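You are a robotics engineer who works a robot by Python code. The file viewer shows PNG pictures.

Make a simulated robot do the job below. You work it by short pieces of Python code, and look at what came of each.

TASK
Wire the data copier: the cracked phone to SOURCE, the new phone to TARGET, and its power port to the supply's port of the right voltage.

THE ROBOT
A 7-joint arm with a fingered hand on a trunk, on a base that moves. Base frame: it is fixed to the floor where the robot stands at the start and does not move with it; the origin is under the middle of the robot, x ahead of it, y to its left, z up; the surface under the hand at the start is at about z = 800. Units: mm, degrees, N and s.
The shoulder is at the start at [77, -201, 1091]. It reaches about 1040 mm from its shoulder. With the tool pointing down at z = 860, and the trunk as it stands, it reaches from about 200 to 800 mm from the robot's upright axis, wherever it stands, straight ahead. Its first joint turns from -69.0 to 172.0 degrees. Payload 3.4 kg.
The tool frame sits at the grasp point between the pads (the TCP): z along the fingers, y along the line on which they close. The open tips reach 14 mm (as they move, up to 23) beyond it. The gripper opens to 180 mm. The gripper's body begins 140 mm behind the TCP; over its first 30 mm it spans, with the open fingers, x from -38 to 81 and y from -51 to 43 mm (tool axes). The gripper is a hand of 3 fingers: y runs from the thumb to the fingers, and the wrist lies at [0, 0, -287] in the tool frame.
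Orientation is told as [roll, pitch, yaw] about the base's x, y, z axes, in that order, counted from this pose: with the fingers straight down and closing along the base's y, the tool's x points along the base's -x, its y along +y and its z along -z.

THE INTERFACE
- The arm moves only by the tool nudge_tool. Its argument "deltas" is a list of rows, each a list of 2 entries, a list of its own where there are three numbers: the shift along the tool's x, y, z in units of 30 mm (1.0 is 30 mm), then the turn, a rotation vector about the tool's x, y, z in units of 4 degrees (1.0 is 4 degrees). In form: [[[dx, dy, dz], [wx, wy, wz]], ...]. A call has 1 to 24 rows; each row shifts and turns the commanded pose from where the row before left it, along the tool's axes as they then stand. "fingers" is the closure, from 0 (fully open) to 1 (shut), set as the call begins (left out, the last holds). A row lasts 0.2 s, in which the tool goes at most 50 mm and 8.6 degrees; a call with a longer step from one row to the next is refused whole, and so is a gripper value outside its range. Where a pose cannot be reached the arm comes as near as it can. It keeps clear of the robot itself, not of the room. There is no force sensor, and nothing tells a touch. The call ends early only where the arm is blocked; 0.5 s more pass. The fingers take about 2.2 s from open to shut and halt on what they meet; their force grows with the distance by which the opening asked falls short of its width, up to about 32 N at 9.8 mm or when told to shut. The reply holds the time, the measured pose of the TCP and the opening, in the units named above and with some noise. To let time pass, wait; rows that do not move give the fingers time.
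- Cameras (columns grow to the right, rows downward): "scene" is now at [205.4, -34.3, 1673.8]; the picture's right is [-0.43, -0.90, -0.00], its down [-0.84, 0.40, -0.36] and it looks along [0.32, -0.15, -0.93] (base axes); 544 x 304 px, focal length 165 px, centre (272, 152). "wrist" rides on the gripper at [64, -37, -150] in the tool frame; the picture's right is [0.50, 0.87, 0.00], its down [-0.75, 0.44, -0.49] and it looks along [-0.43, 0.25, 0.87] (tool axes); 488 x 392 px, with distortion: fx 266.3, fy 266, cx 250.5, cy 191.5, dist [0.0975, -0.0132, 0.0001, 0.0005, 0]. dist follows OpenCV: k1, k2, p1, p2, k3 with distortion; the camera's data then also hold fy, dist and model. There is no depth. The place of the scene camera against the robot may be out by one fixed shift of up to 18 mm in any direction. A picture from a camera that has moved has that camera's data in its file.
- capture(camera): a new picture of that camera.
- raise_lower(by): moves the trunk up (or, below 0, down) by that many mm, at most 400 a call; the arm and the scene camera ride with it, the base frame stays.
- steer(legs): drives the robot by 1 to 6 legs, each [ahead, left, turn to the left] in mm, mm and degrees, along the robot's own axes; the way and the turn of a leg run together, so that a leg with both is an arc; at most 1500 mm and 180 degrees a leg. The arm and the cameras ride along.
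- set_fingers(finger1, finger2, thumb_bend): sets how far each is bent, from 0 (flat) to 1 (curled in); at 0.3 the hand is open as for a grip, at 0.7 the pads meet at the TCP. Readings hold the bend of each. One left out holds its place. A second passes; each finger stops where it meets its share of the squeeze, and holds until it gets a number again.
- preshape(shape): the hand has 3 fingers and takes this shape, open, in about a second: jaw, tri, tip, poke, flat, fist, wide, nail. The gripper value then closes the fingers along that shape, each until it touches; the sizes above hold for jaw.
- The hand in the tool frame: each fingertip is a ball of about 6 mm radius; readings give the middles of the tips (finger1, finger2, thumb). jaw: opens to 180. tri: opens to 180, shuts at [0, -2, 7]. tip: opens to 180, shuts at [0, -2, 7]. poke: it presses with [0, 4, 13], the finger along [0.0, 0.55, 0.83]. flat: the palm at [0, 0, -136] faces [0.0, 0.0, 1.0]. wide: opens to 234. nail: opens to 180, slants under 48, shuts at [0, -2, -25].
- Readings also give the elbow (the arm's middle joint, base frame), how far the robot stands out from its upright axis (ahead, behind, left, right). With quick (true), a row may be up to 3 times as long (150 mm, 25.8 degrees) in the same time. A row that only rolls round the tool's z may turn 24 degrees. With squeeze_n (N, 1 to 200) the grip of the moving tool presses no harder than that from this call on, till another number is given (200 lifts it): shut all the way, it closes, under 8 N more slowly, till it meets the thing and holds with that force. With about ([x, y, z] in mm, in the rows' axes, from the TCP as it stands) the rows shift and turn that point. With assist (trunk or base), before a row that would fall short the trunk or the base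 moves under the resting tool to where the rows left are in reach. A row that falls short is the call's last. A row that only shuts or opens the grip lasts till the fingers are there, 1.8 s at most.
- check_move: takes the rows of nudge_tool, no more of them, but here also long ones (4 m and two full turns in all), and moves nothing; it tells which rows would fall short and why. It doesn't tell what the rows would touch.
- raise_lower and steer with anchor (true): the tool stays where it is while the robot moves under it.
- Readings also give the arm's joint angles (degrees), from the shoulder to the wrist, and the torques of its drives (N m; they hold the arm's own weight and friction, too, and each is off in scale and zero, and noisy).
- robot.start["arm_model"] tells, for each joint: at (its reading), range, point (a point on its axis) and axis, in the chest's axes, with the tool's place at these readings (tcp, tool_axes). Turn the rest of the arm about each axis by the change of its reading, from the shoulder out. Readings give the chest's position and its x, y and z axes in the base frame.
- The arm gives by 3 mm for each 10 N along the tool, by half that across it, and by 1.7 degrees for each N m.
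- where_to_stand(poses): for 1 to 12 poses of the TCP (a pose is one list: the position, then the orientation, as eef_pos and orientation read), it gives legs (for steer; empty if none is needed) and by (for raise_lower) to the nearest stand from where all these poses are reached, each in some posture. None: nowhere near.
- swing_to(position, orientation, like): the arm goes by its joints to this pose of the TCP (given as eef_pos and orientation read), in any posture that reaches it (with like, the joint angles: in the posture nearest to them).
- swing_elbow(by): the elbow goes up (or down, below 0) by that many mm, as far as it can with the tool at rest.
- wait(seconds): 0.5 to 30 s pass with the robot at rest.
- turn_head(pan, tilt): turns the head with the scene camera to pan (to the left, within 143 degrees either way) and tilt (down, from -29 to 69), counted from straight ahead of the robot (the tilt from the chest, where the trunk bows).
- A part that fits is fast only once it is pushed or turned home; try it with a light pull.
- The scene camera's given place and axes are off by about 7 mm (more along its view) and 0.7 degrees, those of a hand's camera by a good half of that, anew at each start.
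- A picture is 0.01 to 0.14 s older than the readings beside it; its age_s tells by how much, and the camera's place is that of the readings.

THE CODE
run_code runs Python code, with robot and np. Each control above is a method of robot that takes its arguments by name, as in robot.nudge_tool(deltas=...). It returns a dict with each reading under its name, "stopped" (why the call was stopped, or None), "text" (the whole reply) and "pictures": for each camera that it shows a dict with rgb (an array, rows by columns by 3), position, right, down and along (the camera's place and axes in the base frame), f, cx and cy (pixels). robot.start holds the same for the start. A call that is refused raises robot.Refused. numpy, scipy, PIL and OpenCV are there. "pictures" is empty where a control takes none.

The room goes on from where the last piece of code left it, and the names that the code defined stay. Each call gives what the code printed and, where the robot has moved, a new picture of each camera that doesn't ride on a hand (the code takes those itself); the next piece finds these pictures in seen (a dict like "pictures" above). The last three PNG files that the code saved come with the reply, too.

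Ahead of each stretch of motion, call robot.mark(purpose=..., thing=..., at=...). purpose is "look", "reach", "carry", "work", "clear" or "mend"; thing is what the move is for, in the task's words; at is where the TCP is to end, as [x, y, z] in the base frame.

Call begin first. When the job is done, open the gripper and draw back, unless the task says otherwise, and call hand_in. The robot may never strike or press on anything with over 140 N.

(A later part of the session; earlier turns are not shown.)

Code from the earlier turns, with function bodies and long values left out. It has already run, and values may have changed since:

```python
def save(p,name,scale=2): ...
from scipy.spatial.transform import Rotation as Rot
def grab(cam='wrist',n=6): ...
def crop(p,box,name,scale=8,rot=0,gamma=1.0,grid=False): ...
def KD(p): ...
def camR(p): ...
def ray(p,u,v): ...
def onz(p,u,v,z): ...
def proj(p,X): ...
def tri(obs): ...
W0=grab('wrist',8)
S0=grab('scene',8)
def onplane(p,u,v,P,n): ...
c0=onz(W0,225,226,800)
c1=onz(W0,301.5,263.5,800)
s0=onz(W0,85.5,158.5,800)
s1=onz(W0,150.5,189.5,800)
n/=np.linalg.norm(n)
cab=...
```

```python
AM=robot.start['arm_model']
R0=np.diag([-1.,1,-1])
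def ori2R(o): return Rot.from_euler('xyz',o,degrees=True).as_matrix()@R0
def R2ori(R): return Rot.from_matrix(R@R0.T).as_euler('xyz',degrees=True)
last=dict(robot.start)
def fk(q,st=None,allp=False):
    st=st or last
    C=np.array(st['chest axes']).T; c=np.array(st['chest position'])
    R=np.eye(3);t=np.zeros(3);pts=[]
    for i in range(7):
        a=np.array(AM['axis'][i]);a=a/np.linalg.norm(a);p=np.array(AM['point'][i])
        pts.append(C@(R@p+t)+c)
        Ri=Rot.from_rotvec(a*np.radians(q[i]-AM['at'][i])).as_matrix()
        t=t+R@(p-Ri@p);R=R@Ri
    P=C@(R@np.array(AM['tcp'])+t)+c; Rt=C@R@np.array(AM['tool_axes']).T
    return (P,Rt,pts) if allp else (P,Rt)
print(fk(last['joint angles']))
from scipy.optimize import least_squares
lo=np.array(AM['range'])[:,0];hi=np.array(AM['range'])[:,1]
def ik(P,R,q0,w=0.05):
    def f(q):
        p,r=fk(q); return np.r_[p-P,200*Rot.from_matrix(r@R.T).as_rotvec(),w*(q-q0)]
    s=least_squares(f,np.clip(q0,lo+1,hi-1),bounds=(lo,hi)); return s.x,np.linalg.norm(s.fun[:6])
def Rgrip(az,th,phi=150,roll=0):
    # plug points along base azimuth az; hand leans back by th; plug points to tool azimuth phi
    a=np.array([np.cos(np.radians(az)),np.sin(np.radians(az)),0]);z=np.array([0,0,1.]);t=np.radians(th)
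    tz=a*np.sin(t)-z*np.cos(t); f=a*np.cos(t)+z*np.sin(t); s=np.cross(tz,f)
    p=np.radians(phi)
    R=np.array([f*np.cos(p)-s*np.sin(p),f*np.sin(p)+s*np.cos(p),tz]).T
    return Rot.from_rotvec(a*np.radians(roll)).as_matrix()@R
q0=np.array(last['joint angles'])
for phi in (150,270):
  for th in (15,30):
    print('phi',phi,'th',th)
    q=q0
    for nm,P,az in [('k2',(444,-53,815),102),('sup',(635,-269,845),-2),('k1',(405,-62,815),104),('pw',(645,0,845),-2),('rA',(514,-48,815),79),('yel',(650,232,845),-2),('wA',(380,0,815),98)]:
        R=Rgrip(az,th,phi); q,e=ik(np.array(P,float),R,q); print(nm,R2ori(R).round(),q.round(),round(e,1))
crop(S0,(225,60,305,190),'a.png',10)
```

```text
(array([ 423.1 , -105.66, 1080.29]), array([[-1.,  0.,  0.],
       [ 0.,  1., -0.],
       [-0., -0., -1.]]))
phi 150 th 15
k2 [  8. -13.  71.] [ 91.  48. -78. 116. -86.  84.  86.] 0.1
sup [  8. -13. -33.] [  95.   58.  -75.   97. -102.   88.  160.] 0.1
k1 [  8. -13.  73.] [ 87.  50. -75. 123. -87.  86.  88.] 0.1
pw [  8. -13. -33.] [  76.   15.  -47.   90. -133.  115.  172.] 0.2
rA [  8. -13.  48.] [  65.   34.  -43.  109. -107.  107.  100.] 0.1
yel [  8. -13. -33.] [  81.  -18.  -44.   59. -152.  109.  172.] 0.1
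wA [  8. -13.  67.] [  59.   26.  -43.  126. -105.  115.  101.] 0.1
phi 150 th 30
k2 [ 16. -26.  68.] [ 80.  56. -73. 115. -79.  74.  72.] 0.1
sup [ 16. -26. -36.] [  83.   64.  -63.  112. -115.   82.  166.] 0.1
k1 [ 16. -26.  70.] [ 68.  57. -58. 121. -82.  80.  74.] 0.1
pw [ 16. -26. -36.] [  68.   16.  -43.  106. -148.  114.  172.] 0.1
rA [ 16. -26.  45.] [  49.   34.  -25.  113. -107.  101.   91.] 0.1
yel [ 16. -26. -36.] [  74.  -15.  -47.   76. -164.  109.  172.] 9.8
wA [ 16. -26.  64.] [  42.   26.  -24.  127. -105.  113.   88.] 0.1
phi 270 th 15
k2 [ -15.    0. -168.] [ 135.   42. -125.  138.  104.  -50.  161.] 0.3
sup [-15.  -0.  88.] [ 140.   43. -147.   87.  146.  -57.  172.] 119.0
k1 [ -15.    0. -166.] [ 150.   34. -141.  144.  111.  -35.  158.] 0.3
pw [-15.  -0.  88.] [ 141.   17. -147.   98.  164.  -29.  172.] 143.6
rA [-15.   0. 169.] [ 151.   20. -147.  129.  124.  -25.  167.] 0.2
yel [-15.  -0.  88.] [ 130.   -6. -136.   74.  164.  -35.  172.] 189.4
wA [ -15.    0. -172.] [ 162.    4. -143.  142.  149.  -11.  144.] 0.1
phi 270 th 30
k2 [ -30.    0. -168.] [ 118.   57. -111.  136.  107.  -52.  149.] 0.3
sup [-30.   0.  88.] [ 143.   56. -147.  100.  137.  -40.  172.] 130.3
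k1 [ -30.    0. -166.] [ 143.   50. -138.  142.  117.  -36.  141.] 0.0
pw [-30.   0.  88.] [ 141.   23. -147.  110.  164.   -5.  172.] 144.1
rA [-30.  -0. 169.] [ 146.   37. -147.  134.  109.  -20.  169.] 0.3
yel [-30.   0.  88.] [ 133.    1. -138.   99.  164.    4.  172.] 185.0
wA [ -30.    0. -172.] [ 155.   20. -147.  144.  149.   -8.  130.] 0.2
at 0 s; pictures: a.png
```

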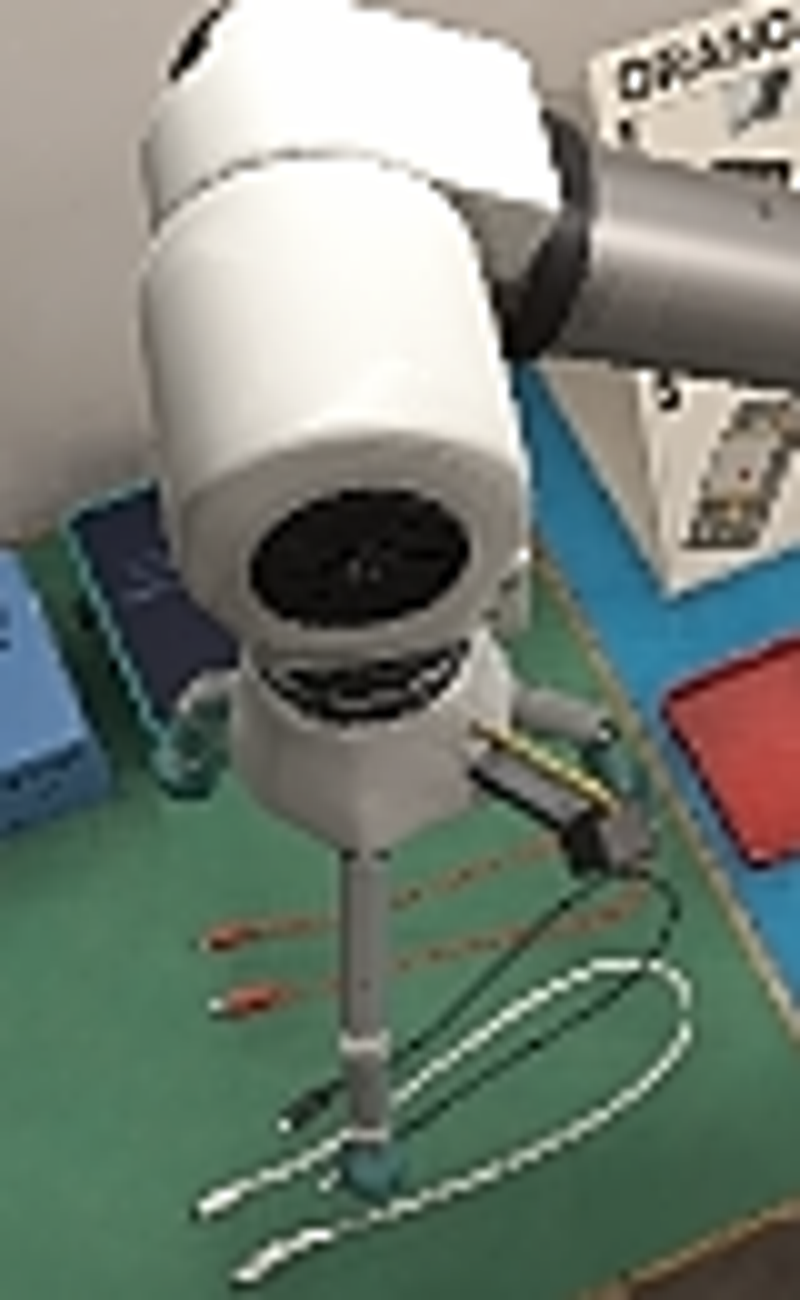

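```python
print('poster',onz(S0,293,119,800),onz(S0,355,100,800),'table front',onz(S0,313,176,800),onz(S0,195,230,800))
cmdP=np.array(last['eef_pos'],float);cmdR=ori2R(last['orientation'])
LOG=[]
def upd(r,pr=True):
    global last
    last={k:v for k,v in r.items() if k not in('pictures','text')}; LOG.append(last)
    if pr:
        P=np.array(last['eef_pos']);R=ori2R(last['orientation'])
        print('t',last['clock'],'stop',r['stopped'],'P',P,'dP',P-cmdP,'dR',np.degrees(Rot.from_matrix(R@cmdR.T).as_rotvec()),'q',last['joint angles'],'bend',last['bend'],'tips',last['fingertips'])
    return r
def rows_for(poses,P=None,R=None):
    P=cmdP.copy() if P is None else P; R=cmdR.copy() if R is None else R; rows=[]
    for p,r in poses:
        rows.append([list(map(float,R.T@(p-P)/30)),list(map(float,np.degrees(Rot.from_matrix(R.T@r).as_rotvec())/4))]);P,R=p,r
    return rows
from scipy.interpolate import CubicSpline,PchipInterpolator
def path(wps,v=35,w=6.5,ease=True,n=None):
    Ps=[cmdP]+[np.array(p,float) for p,r in wps];Rs=[cmdR]+[r for p,r in wps]
    rv=[Rot.from_matrix(Rs[i+1]@Rs[i].T).as_rotvec() for i in range(len(wps))]
    c=np.array([max(np.linalg.norm(Ps[i+1]-Ps[i])/v,np.degrees(np.linalg.norm(rv[i]))/w,1e-3) for i in range(len(wps))])
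    s=np.r_[0,np.cumsum(c)];f=PchipInterpolator(s,np.array(Ps)) if len(wps)>1 else (lambda x:Ps[0]+(Ps[1]-Ps[0])*x/s[-1])
    N=n or max(1,int(np.ceil(s[-1]))+(2 if ease and s[-1]>2 else 0))
    while True:
        wt=np.ones(N)
        if ease and N>3: wt[0]=wt[-1]=0.35; wt[1]=wt[-2]=0.8
        ss=np.cumsum(wt)/wt.sum()*s[-1]; out=[]
        for x in ss:
            i=min(np.searchsorted(s,x,side='right')-1,len(wps)-1)
            out.append((np.array(f(x)),Rot.from_rotvec(rv[i]*(x-s[i])/c[i]).as_matrix()@Rs[i]))
        rows=rows_for(out)
        if max(np.linalg.norm(r[0]) for r in rows)*30<48 and max(np.linalg.norm(r[1]) for r in rows)*4<8.3: return out
        N+=1
def go(wps,v=35,w=6.5,n=None,ease=True,pr=True,**kw):
    global cmdP,cmdR
    poses=path(wps,v,w,ease,n)
    for i in range(0,len(poses),24):
        ch=poses[i:i+24]; r=robot.nudge_tool(deltas=rows_for(ch),**kw); cmdP,cmdR=ch[-1]; upd(r,pr)
        if r['stopped']: print(r['text']); break
    return r
def chk(wps,v=35,w=6.5):
    r=robot.check_move(deltas=rows_for(path(wps,v,w))[:24]); print(r['text'])
Rk2=Rgrip(102,30)
Rmid=Rot.from_rotvec(0.5*Rot.from_matrix(Rk2@cmdR.T).as_rotvec()).as_matrix()@cmdR
Pmid=np.array([450,-105,980.])
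chk([(Pmid,Rmid),((455,-107,910),Rk2),((444,-53,815),Rk2)])
robot.mark(purpose='reach',thing='power cable plug',at=[444,-53,815])
r=go([(Pmid,Rmid)]); print(r['text'])
W1=grab(); W1['st']=last; crop(W1,(0,0,488,392),'a.png',3)
```

```text
poster [ 649.12 -384.4   800.  ] [ 603.89 -810.5   800.  ] table front [ 290.08 -315.53  800.  ] [304.23 329.02 800.  ]
every row is in reach
fingertips at the last pose, as now bent (base frame): [[370.0, -106.0, 786.0], [425.0, 33.0, 858.0], [532.0, -72.0, 786.0]]
t 2.8 stop None P [ 448.5 -103.8  981.6] dP [-1.5  1.2  1.6] dR [0.07 0.06 0.15] q [109.9, 54.0, -75.9, 115.3, -70.3, 92.1, 119.5] bend [0.3, 0.3, 0.3] tips [[82.4, 47.4, 7.2], [-82.5, 48.1, 7.0], [0.3, -94.9, 7.6]]
clock: 2.8
eef_pos: [448.5, -103.8, 981.6]
orientation: [12.0, -10.4, 34.4]
grip_width: 179.9
shape: jaw
bend: [0.3, 0.3, 0.3]
fingertips: [[82.4, 47.4, 7.2], [-82.5, 48.1, 7.0], [0.3, -94.9, 7.6]]
joint angles: [109.9, 54.0, -75.9, 115.3, -70.3, 92.1, 119.5]
joint torques: [18.46, -1.41, 8.64, -2.65, 1.07, -0.05, 0.29]
elbow: [321.7, -494.5, 1144.5]
joints allow a turn about the tool's z of: [50.0, -290.0]
trunk travel left (down, up): [-200.0, 342.0]
robot x, y, heading: [1.1, 1.0, -0.0]
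stands out: [550.0, 256.0, 238.0, 575.0]
chest position: [60.0, -4.6, 1098.6]
chest axes: [[0.9822, 0.0008, -0.1878], [0.0, 1.0, 0.0045], [0.1878, -0.0044, 0.9822]]
head pan, tilt: [-25.3, 68.8]
at 3 s; pictures: scene, a.png
```

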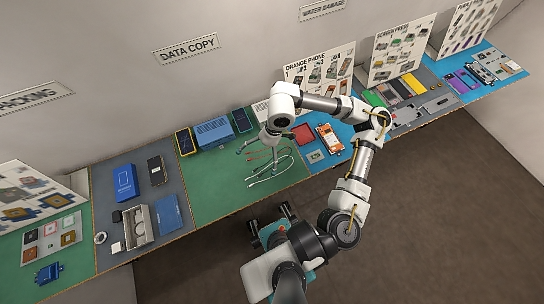

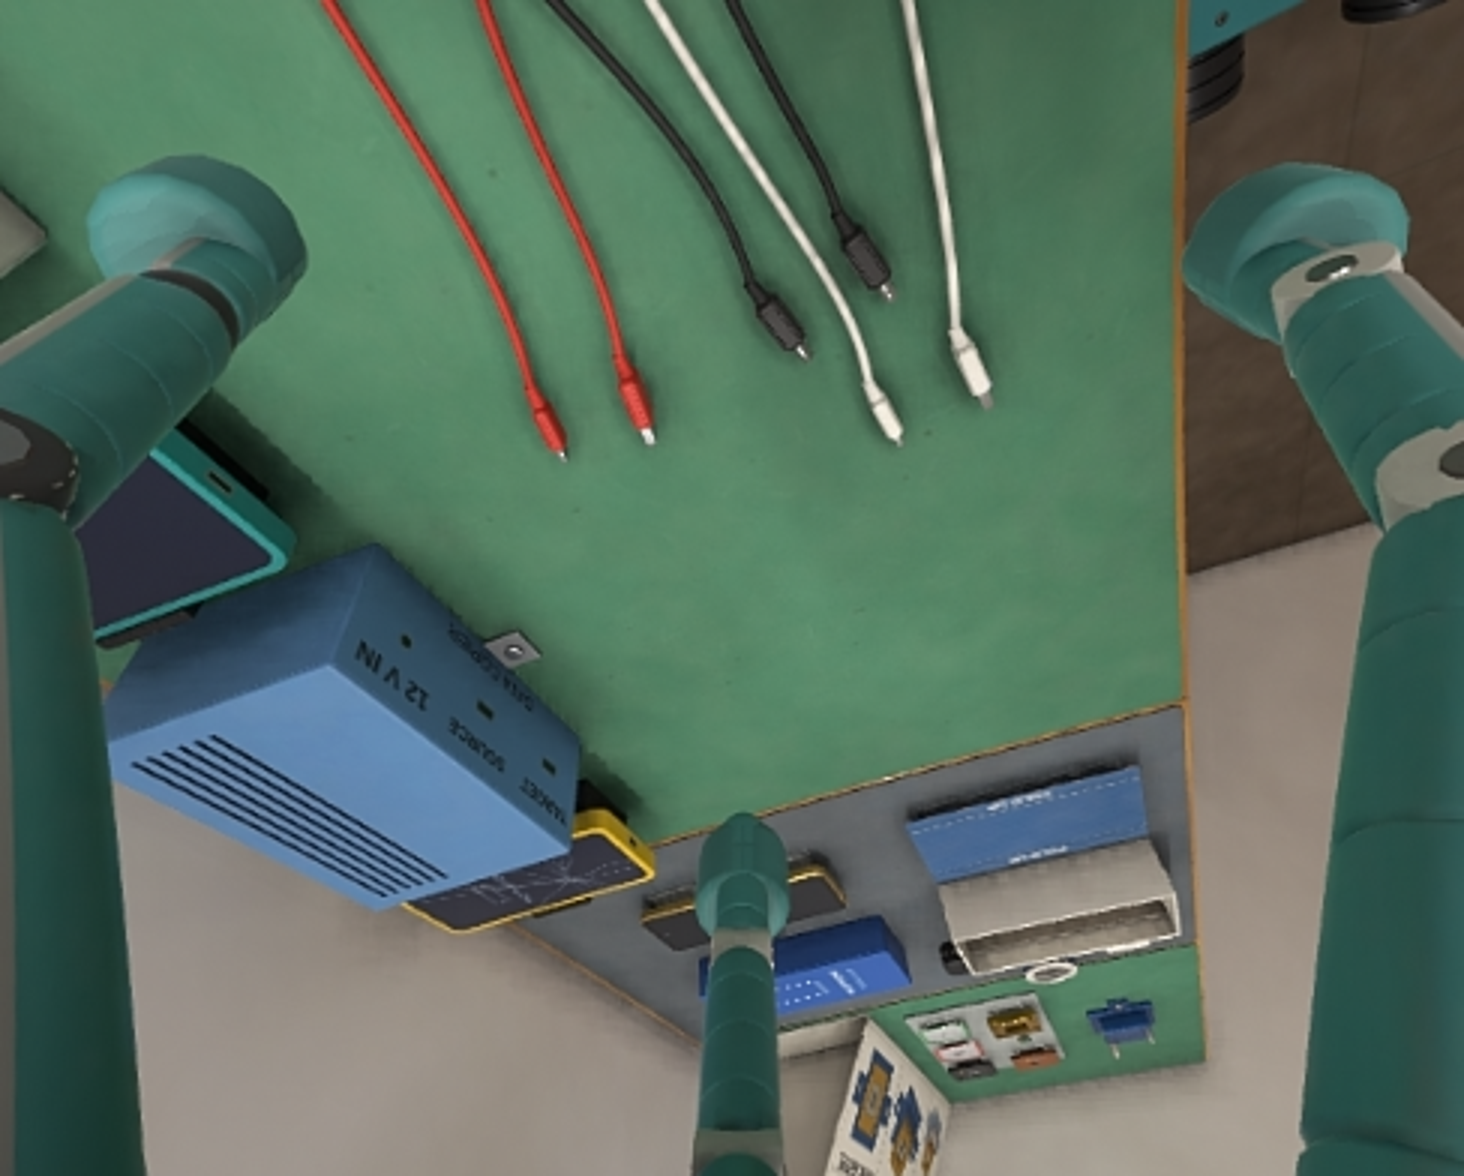

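```python
crop(W1,(165,60,345,165),'a.png',8,grid=True)
r=go([((452,-95,895),Rk2)],fingers=0.6)
W2=grab(); W2['st']=last; print(last['grip_width'])
crop(W2,(0,0,488,392),'b.png',3)
```

```text
t 4.9 stop None P [451.3 -94.6 894.8] dP [-0.7  0.4 -0.2] dR [0.26 0.28 0.16] q [90.6, 60.8, -73.6, 113.9, -68.5, 79.5, 69.9] bend [0.54, 0.54, 0.54] tips [[37.0, 21.0, 7.3], [-36.4, 21.2, 7.4], [0.4, -42.8, 6.6]]
73.0
at 5 s; pictures: scene, a.png, b.png
```

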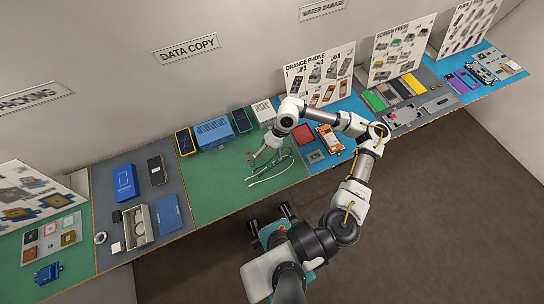

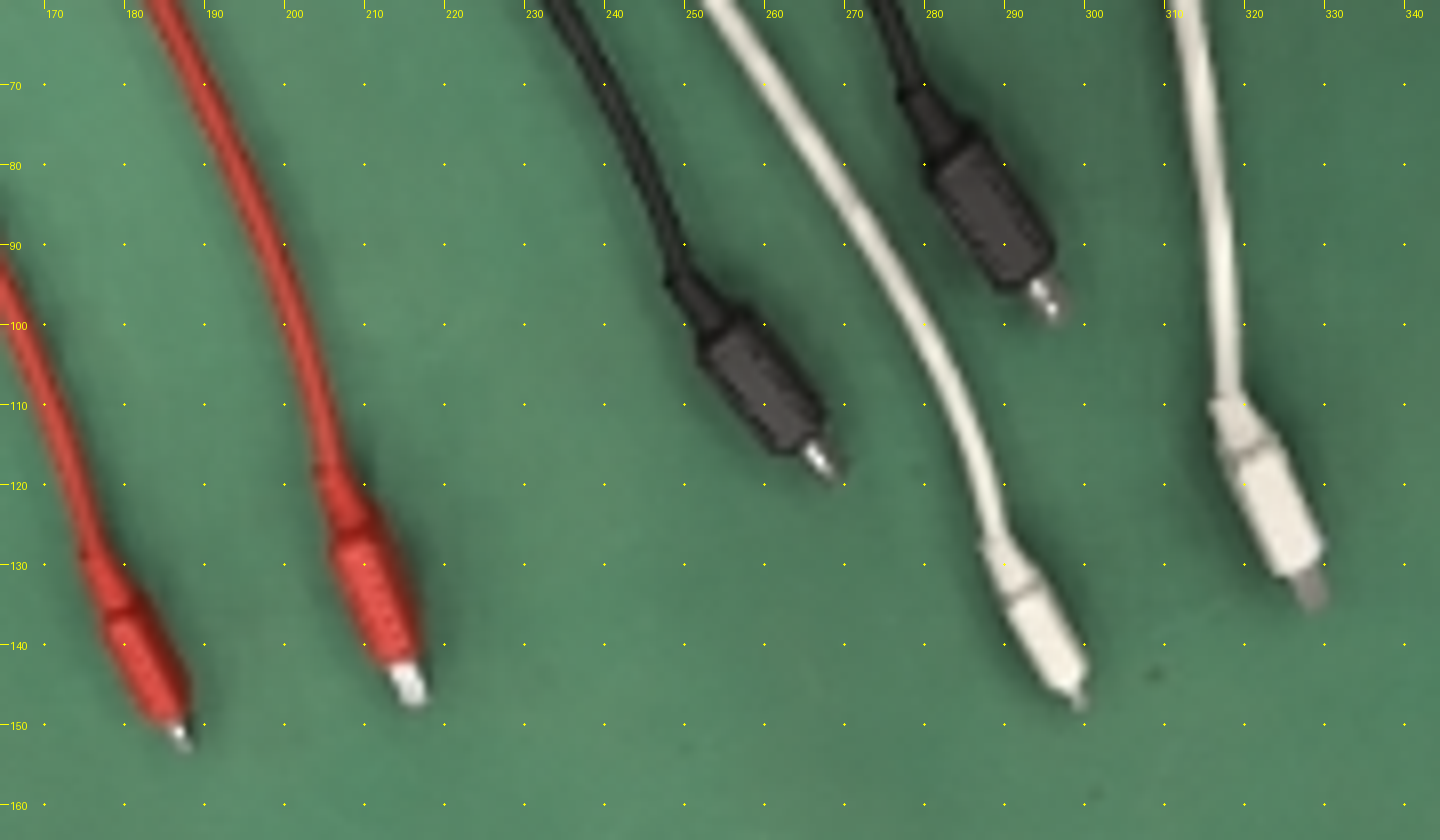

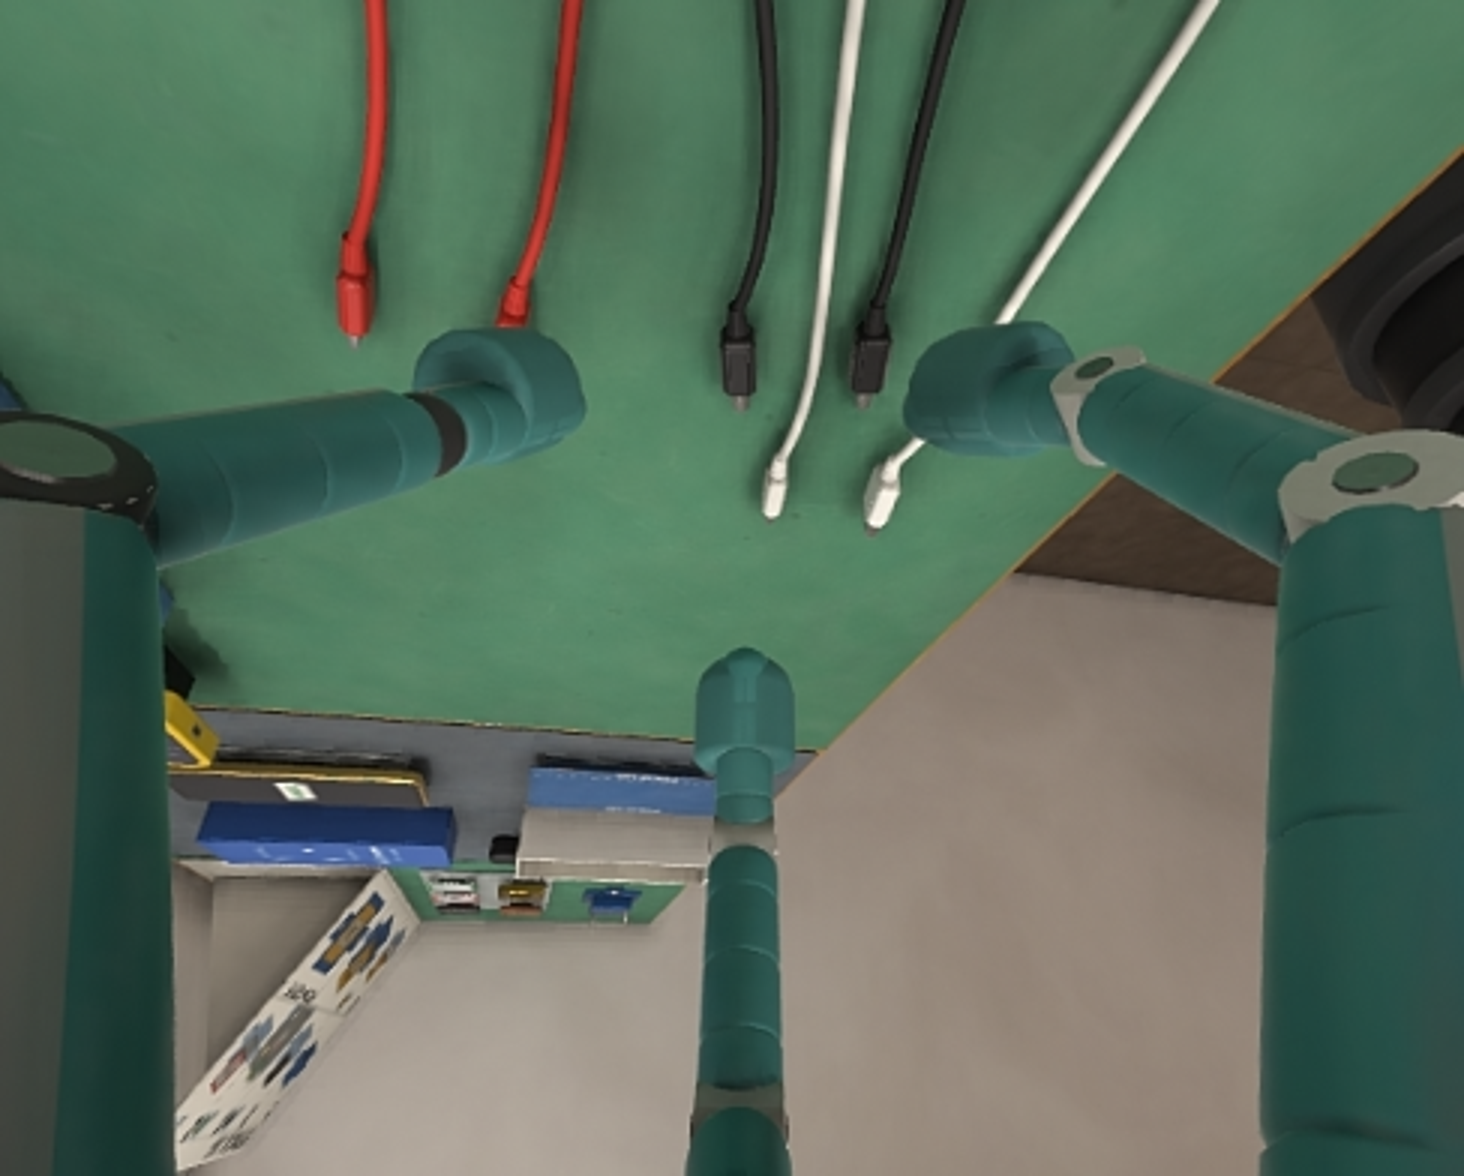

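```python
crop(W2,(225,90,325,190),'a.png',14,grid=True,gamma=0.6)
crop(W2,(100,65,200,165),'b.png',14,grid=True,gamma=0.7)
crop(W2,(200,200,300,300),'c.png',12,grid=True,gamma=0.6)
def toolpose(st): return np.array(st['eef_pos']),ori2R(st['orientation'])
for W in (W1,W2):
    P,R=toolpose(W['st']); print(R.T@(W['position']-P), (R.T@camR(W)).T.round(3))
    print(proj(W,[P+R@np.array(t) for t in W['st']['fingertips']]))
```

```text
[  64.33  -38.31 -150.56] [[ 0.5   0.87 -0.  ]
 [-0.75  0.43 -0.49]
 [-0.43  0.25  0.87]]
[[403.67  91.74]
 [252.33 276.97]
 [102.14  92.  ]]
[  64.02  -34.23 -151.08] [[ 0.5   0.87  0.  ]
 [-0.76  0.43 -0.49]
 [-0.42  0.24  0.87]]
[[307.5  136.89]
 [247.97 222.05]
 [186.03 137.01]]
at 5 s; pictures: a.png, b.png, c.png
```

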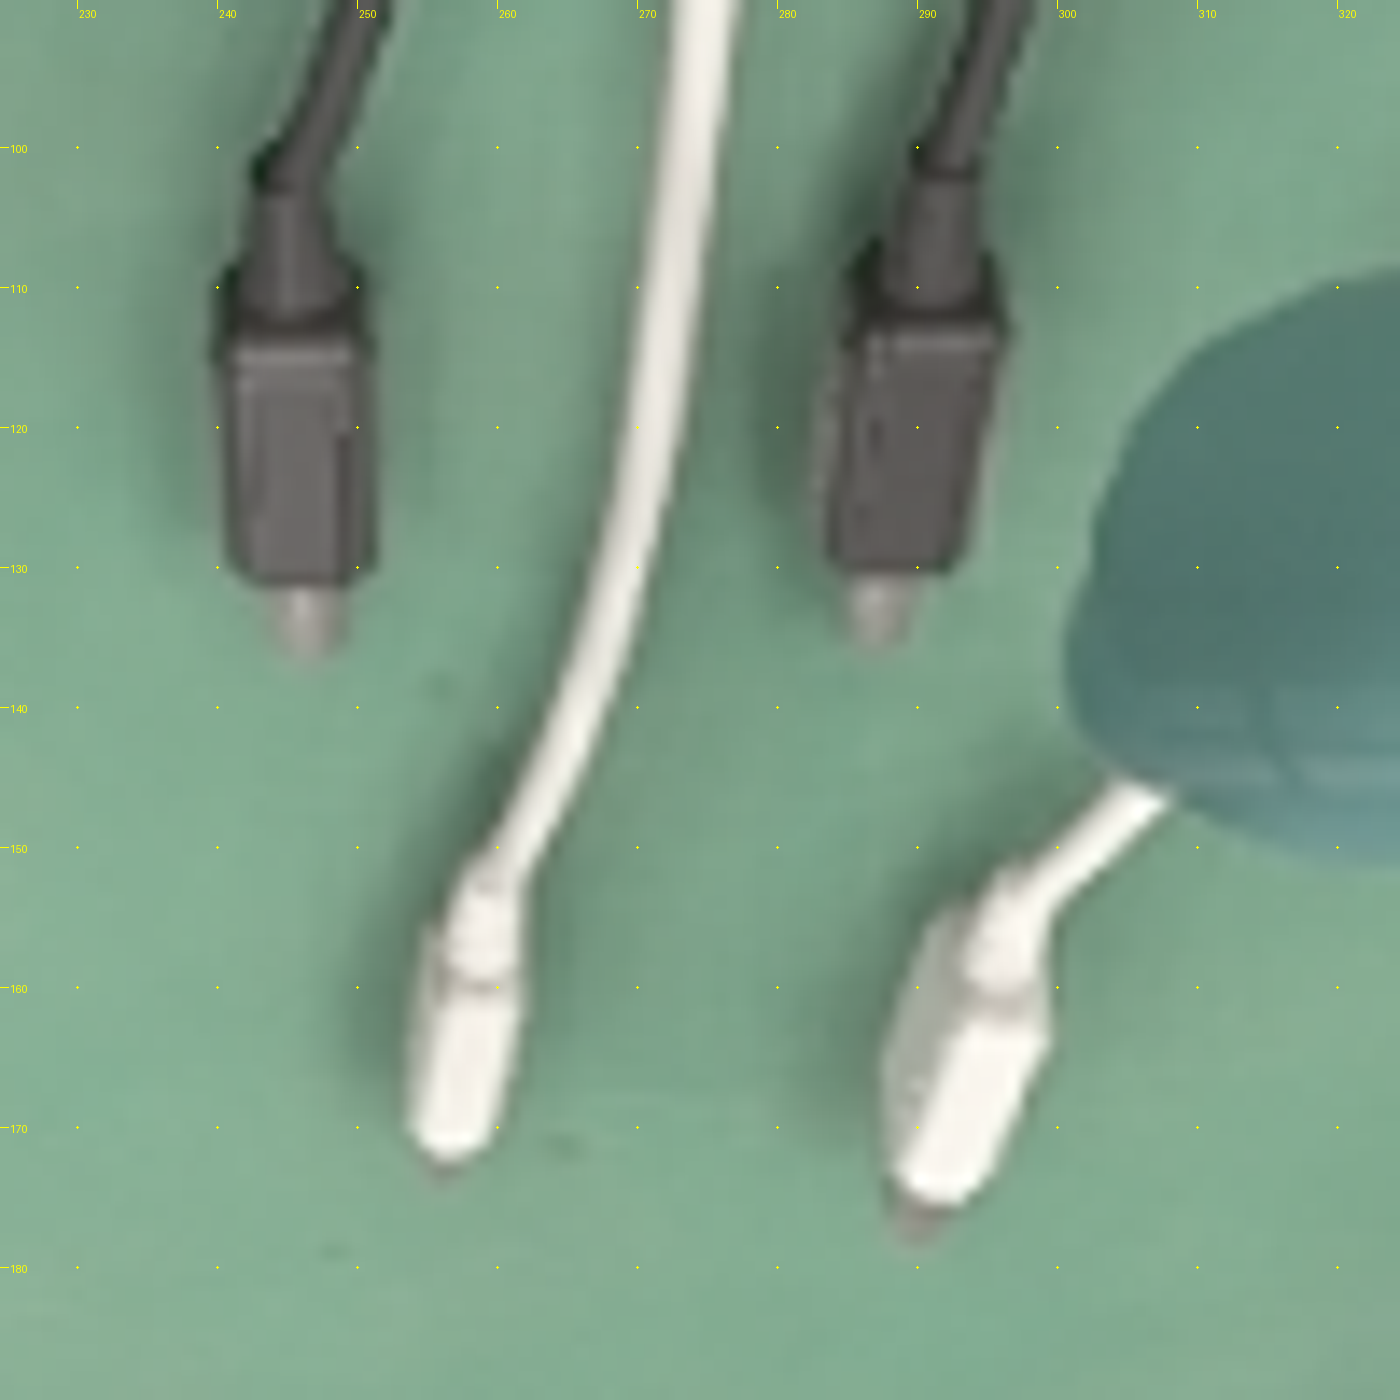

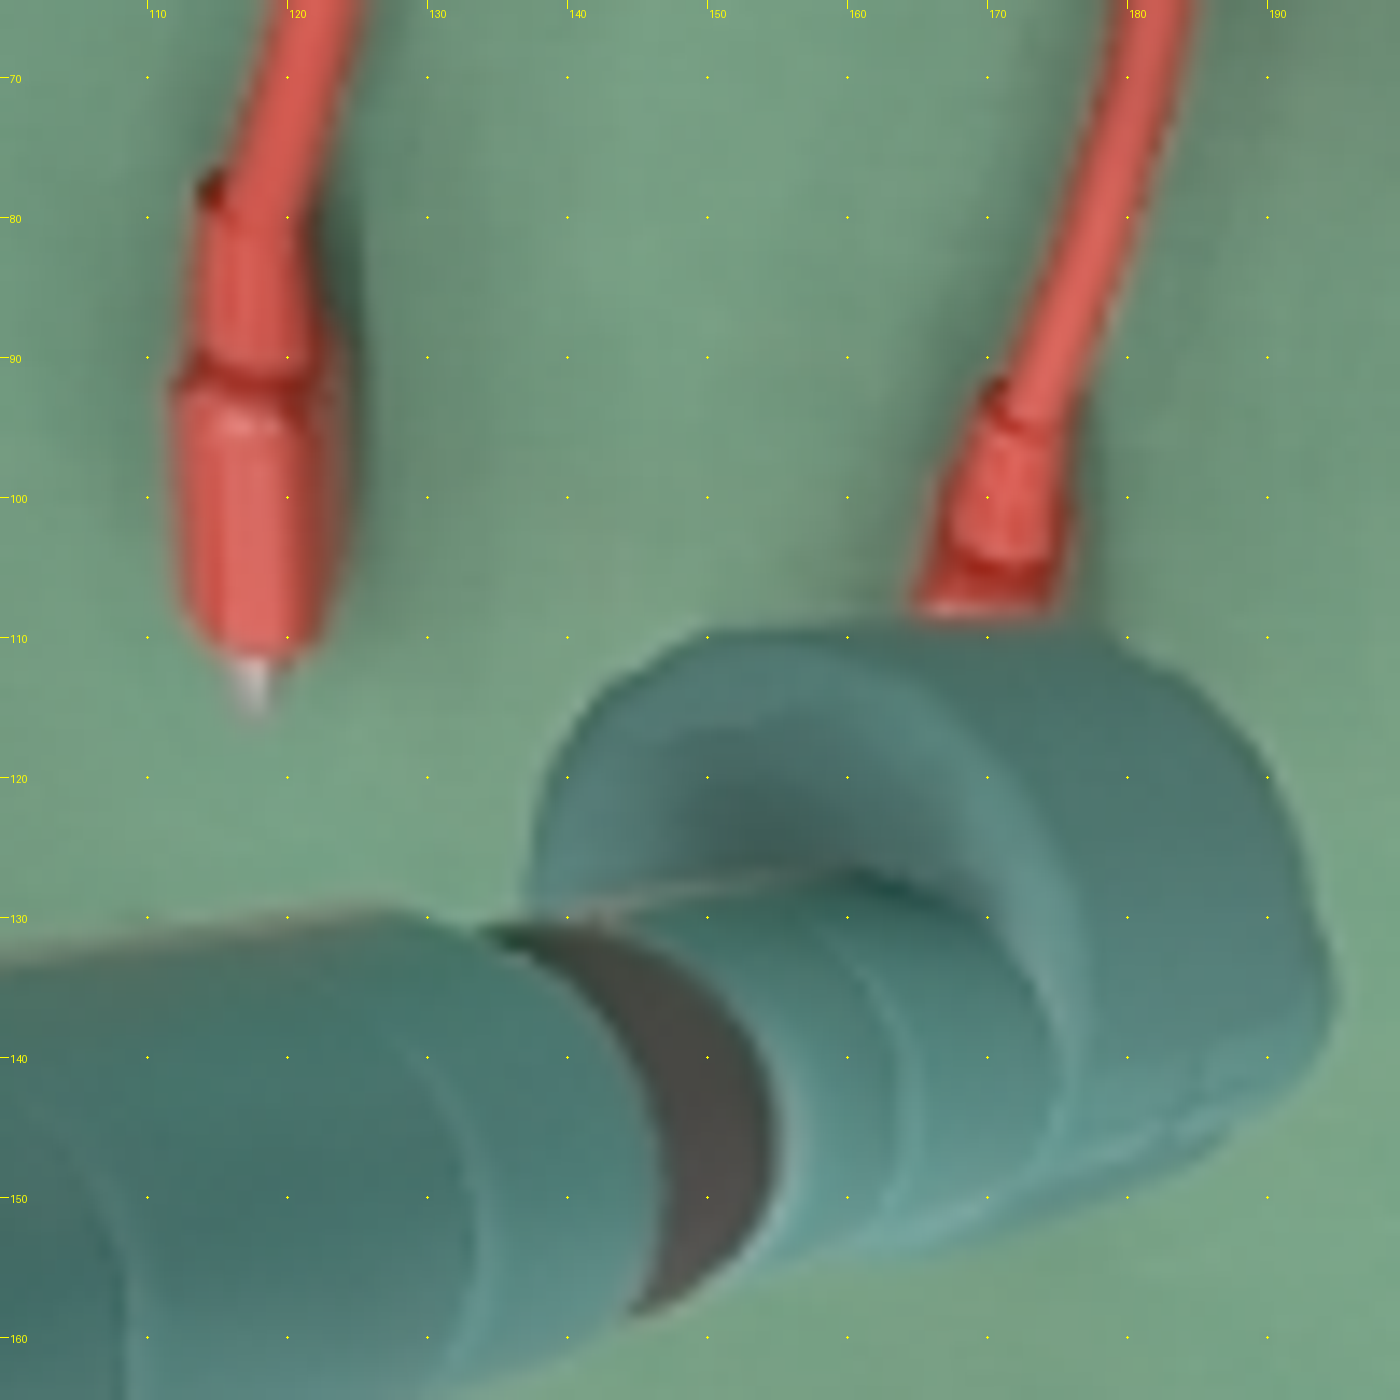

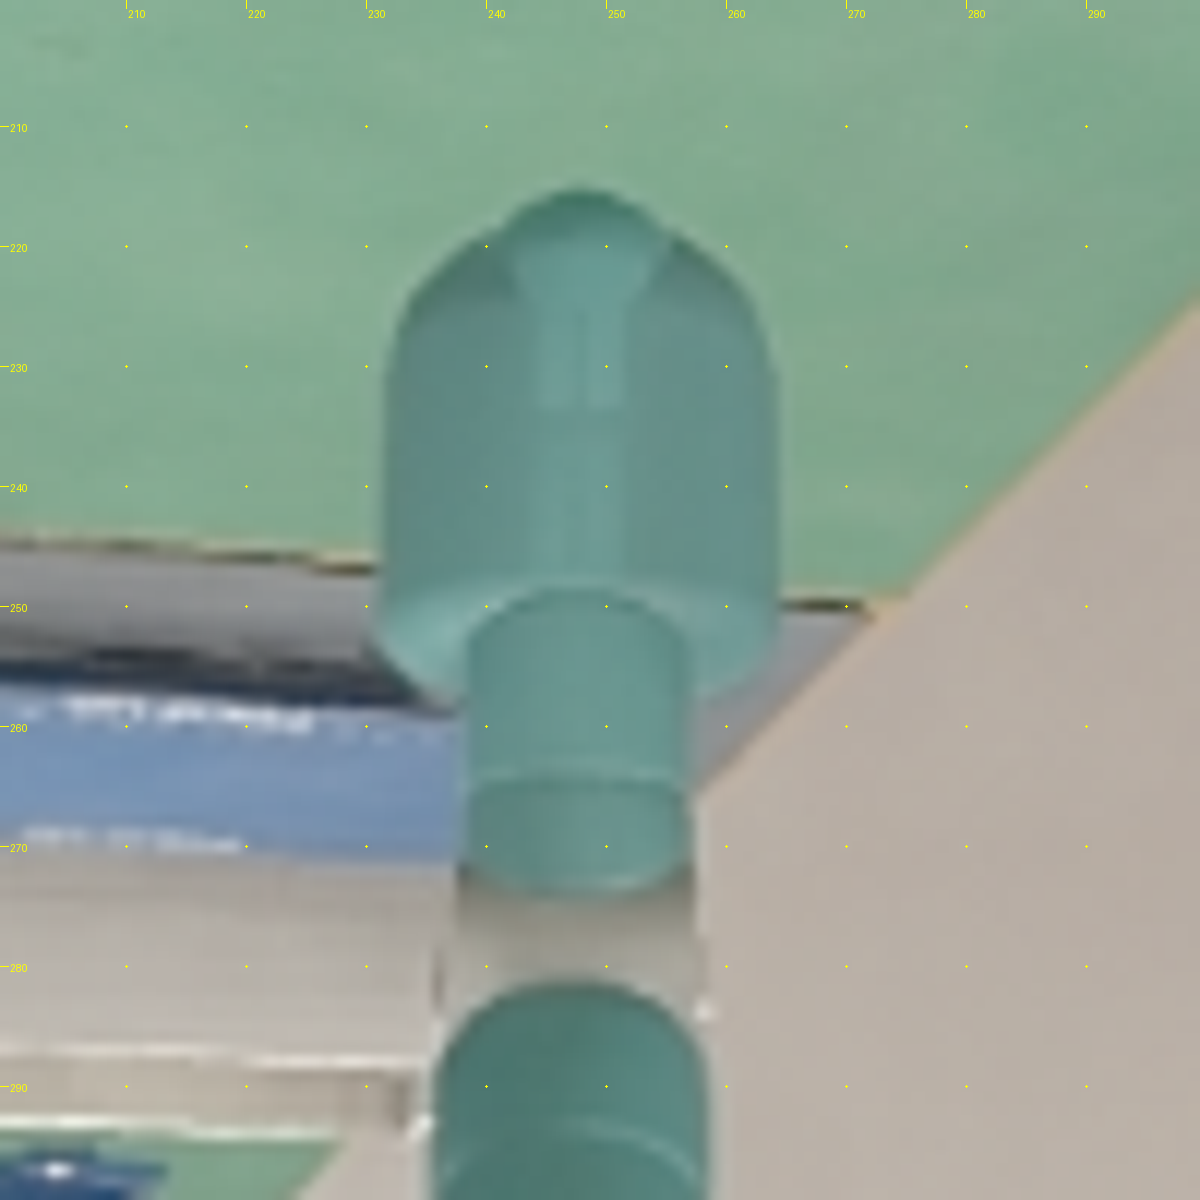

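```python
for i in range(6):
    r=robot.capture(camera='wrist');p=r['pictures']['wrist'];print(p['position'],np.round(p['along'],4).tolist(),p['age_s'])
print(r['text'])
print(W2['position'],W2['along'].tolist())
CAMP=np.array([64,-37,-150.]);print(cmdP+cmdR@CAMP, np.array(last['eef_pos'])+ori2R(last['orientation'])@CAMP)
P,R=toolpose(robot.start);print(R.T@(W0['position']-P),(R.T@camR(W0)).T.tolist())
r=robot.wait(seconds=0.5);upd(r)
p=robot.capture(camera='wrist')['pictures']['wrist'];print(p['position'],np.round(p['along'],4).tolist())
P,R=toolpose(last);print(R.T@(p['position']-P),(R.T@camR(p)).T.tolist())
```

```text
[ 478.6 -230.8  988.6] [-0.182, 0.8436, -0.505] 0.1
[ 478.6 -230.8  988.6] [-0.182, 0.8436, -0.505] 0.1
[ 478.6 -230.8  988.6] [-0.182, 0.8436, -0.505] 0.1
[ 478.6 -230.8  988.6] [-0.182, 0.8436, -0.505] 0.1
[ 478.6 -230.8  988.6] [-0.182, 0.8436, -0.505] 0.1
[ 478.6 -230.8  988.6] [-0.182, 0.8436, -0.505] 0.1
taken
[ 478.6 -230.8  988.6] [-0.18199999999999997, 0.8436, -0.505]
[ 480.95 -230.97  987.94] [ 481.09 -230.92  986.97]
[  63.   -38.6 -150.2] [[0.5000086670904531, 0.8660193153909387, -0.0013704759166847647], [-0.7543946460303218, 0.4347823130897177, -0.4917855815954145], [-0.42529995400330617, 0.24693093284188689, 0.8707152597322628]]
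t 5.4 stop None P [451.2 -94.5 894.7] dP [-0.8  0.5 -0.3] dR [0.14 0.23 0.02] q [90.6, 60.8, -73.6, 113.9, -68.6, 79.5, 70.0] bend [0.54, 0.54, 0.54] tips [[37.0, 21.0, 7.3], [-36.4, 21.2, 7.4], [0.4, -42.8, 6.6]]
[ 478.4 -230.7  988.5] [-0.181, 0.8436, -0.5055]
[  64.17  -34.64 -150.9 ] [[0.49934000404428963, 0.8664061173486871, 1.3484180222801748e-05], [-0.7544440022434312, 0.43481999196793997, -0.49167654211271417], [-0.42599742703444105, 0.24550359346815073, 0.8707779152885435]]
at 5 s; pictures: scene
```

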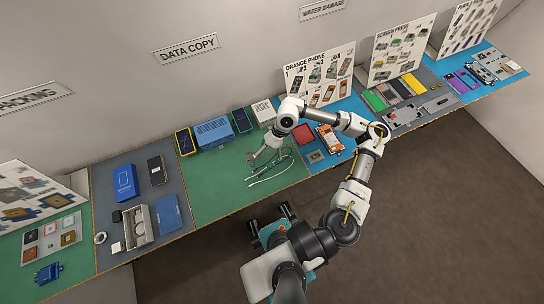

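```python
W0['st']=robot.start
CAMR=np.array([[0.5,0.866,0],[-0.7544,0.4348,-0.4918],[-0.4256,0.2462,0.8707]]).T
U,S_,V=np.linalg.svd(CAMR);CAMR=U@V
def viaeef(W,cp=np.array([64,-35,-150.7])):
    P,R=toolpose(W['st']);q=dict(W);q['position']=P+R@cp;Rc=R@CAMR;q['right'],q['down'],q['along']=Rc.T;return q
pts=dict(A=[(334.5,127.8),(309,143.7),(265,171.3)],B=[(296.5,124),(279,118),(256,138.3)],C=[(338,143),(301.5,158.7),(248.3,179)],
 k2tip=[(288.3,129),(268.3,118.6),(246.3,135.3)],k1tip=[(298.3,103.2),(296.8,98.5),(287,134.6)],k2r=[(264,121),(249.3,94),(244.8,101.5)],k1r=[(272,95),(278.3,71),(292,100.5)],
 wAr=[(318,99),(318,109.7),(297.5,153)],wCr=[(307,125.2),(288.8,127),(260,151.8)],rCr=[(233.5,171.5),(176.2,128.5),(117.5,78.5)],rAr=[(247.3,153.5),(205.3,118),(173,93.5)])
for k,v in pts.items():
    print(k,*tri([(W,*uv) for W,uv in zip((W0,W1,W2),v)]),'|',*tri([(viaeef(W),*uv) for W,uv in zip((W0,W1,W2),v)]))
P,R=toolpose(W2['st']);Wc=viaeef(W2)
for z in (7,0,-10,-20,-30): print(z,proj(Wc,[P+R@np.array([0.4,-42.8,z]),P+R@np.array([-36.4,21.2,z]),P+R@np.array([37,21,z])]).tolist())
crop(W2,(280,90,400,190),'a.png',12,grid=True,gamma=0.6)
crop(W1,(50,135,230,300),'b.png',8,grid=True,gamma=0.6)
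```

```text
A [403.08  30.72 800.99] [array([0.31, 0.09]), array([-0.68, -0.08]), array([0.55, 0.11])] | [401.78  35.17 798.22] [array([ 0.61, -0.38]), array([-1.32,  0.1 ]), array([0.59, 0.28])]
B [427.67 -25.62 800.94] [array([0.18, 0.01]), array([-0.54,  0.17]), array([ 0.58, -0.06])] | [426.69 -21.29 797.39] [array([ 0.48, -0.43]), array([-1.24,  0.33]), array([0.63, 0.17])]
C [419.9   51.56 801.19] [array([ 0.25, -0.03]), array([-0.62,  0.09]), array([0.48, 0.04])] | [418.77  56.14 798.5 ] [array([ 0.53, -0.43]), array([-1.23,  0.28]), array([0.6 , 0.16])]
k2tip [439.72 -34.13 806.53] [array([ 0.09, -0.05]), array([-0.39,  0.31]), array([ 0.48, -0.15])] | [438.91 -29.78 802.88] [array([ 0.38, -0.45]), array([-1.09,  0.46]), array([0.58, 0.07])]
k1tip [400.03 -42.83 806.03] [array([0.2 , 0.08]), array([-0.64,  0.35]), array([ 0.85, -0.21])] | [398.68 -38.77 802.63] [array([ 0.5, -0.5]), array([-1.38,  0.5 ]), array([0.74, 0.13])]
k2r [448.58 -73.57 805.57] [array([0.3 , 0.26]), array([-0.71, -0.17]), array([0.91, 0.06])] | [447.97 -69.47 801.24] [array([ 0.59, -0.15]), array([-1.45, -0.04]), array([0.96, 0.35])]
k1r [409.72 -83.28 806.53] [array([0.47, 0.21]), array([-0.94, -0.33]), array([0.85, 0.21])] | [408.48 -79.5  802.54] [array([ 0.74, -0.41]), array([-1.73, -0.21]), array([0.64, 0.67])]
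wAr [380.88 -20.85 809.62] [array([0.64, 0.56]), array([-1.07, -0.82]), array([0.94, 0.43])] | [379.32 -16.76 806.65] [array([ 0.95, -0.07]), array([-1.8 , -0.66]), array([0.81, 0.73])]
wCr [420.2  -11.68 806.75] [array([0.3 , 0.05]), array([-0.64, -0.15]), array([0.45, 0.17])] | [419.11  -7.32 803.51] [array([ 0.6 , -0.41]), array([-1.33,  0.01]), array([0.5 , 0.38])]
rCr [548.06 -74.46 807.65] [array([ 0.37, -0.11]), array([-0.9 , -0.26]), array([0.48, 0.52])] | [549.37 -70.07 802.76] [array([ 0.58, -0.18]), array([-1.65, -0.14]), array([1.36, 0.67])]
rAr [508.12 -70.44 807.54] [array([-0.01,  0.16]), array([-0.02, -0.09]), array([ 0.26, -0.  ])] | [508.63 -66.06 802.82] [array([ 0.25, -0.02]), array([-0.76,  0.04]), array([0.75, 0.13])]
7 [[186.67012733467894, 137.02718370923827], [248.3522138590794, 222.586358602883], [308.2488578762356, 137.34933553581115]]
0 [[184.19266209834103, 140.81783560520086], [248.2853659256188, 228.49819428035744], [310.491765575797, 141.14926856461477]]
-10 [[180.29226865502187, 146.76945819169006], [248.18165993837212, 237.66310847168444], [314.02206775454624, 147.11444309243558]]
-20 [[175.8920435627099, 153.46014821562596], [248.06684188534553, 247.8012346458718], [318.0035216306829, 153.81874702472834]]
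-30 [[170.8867146374638, 161.0407735191553], [247.93893147081334, 259.08531055860476], [322.5307968164778, 161.41252040924215]]
at 5 s; pictures: a.png, b.png
```

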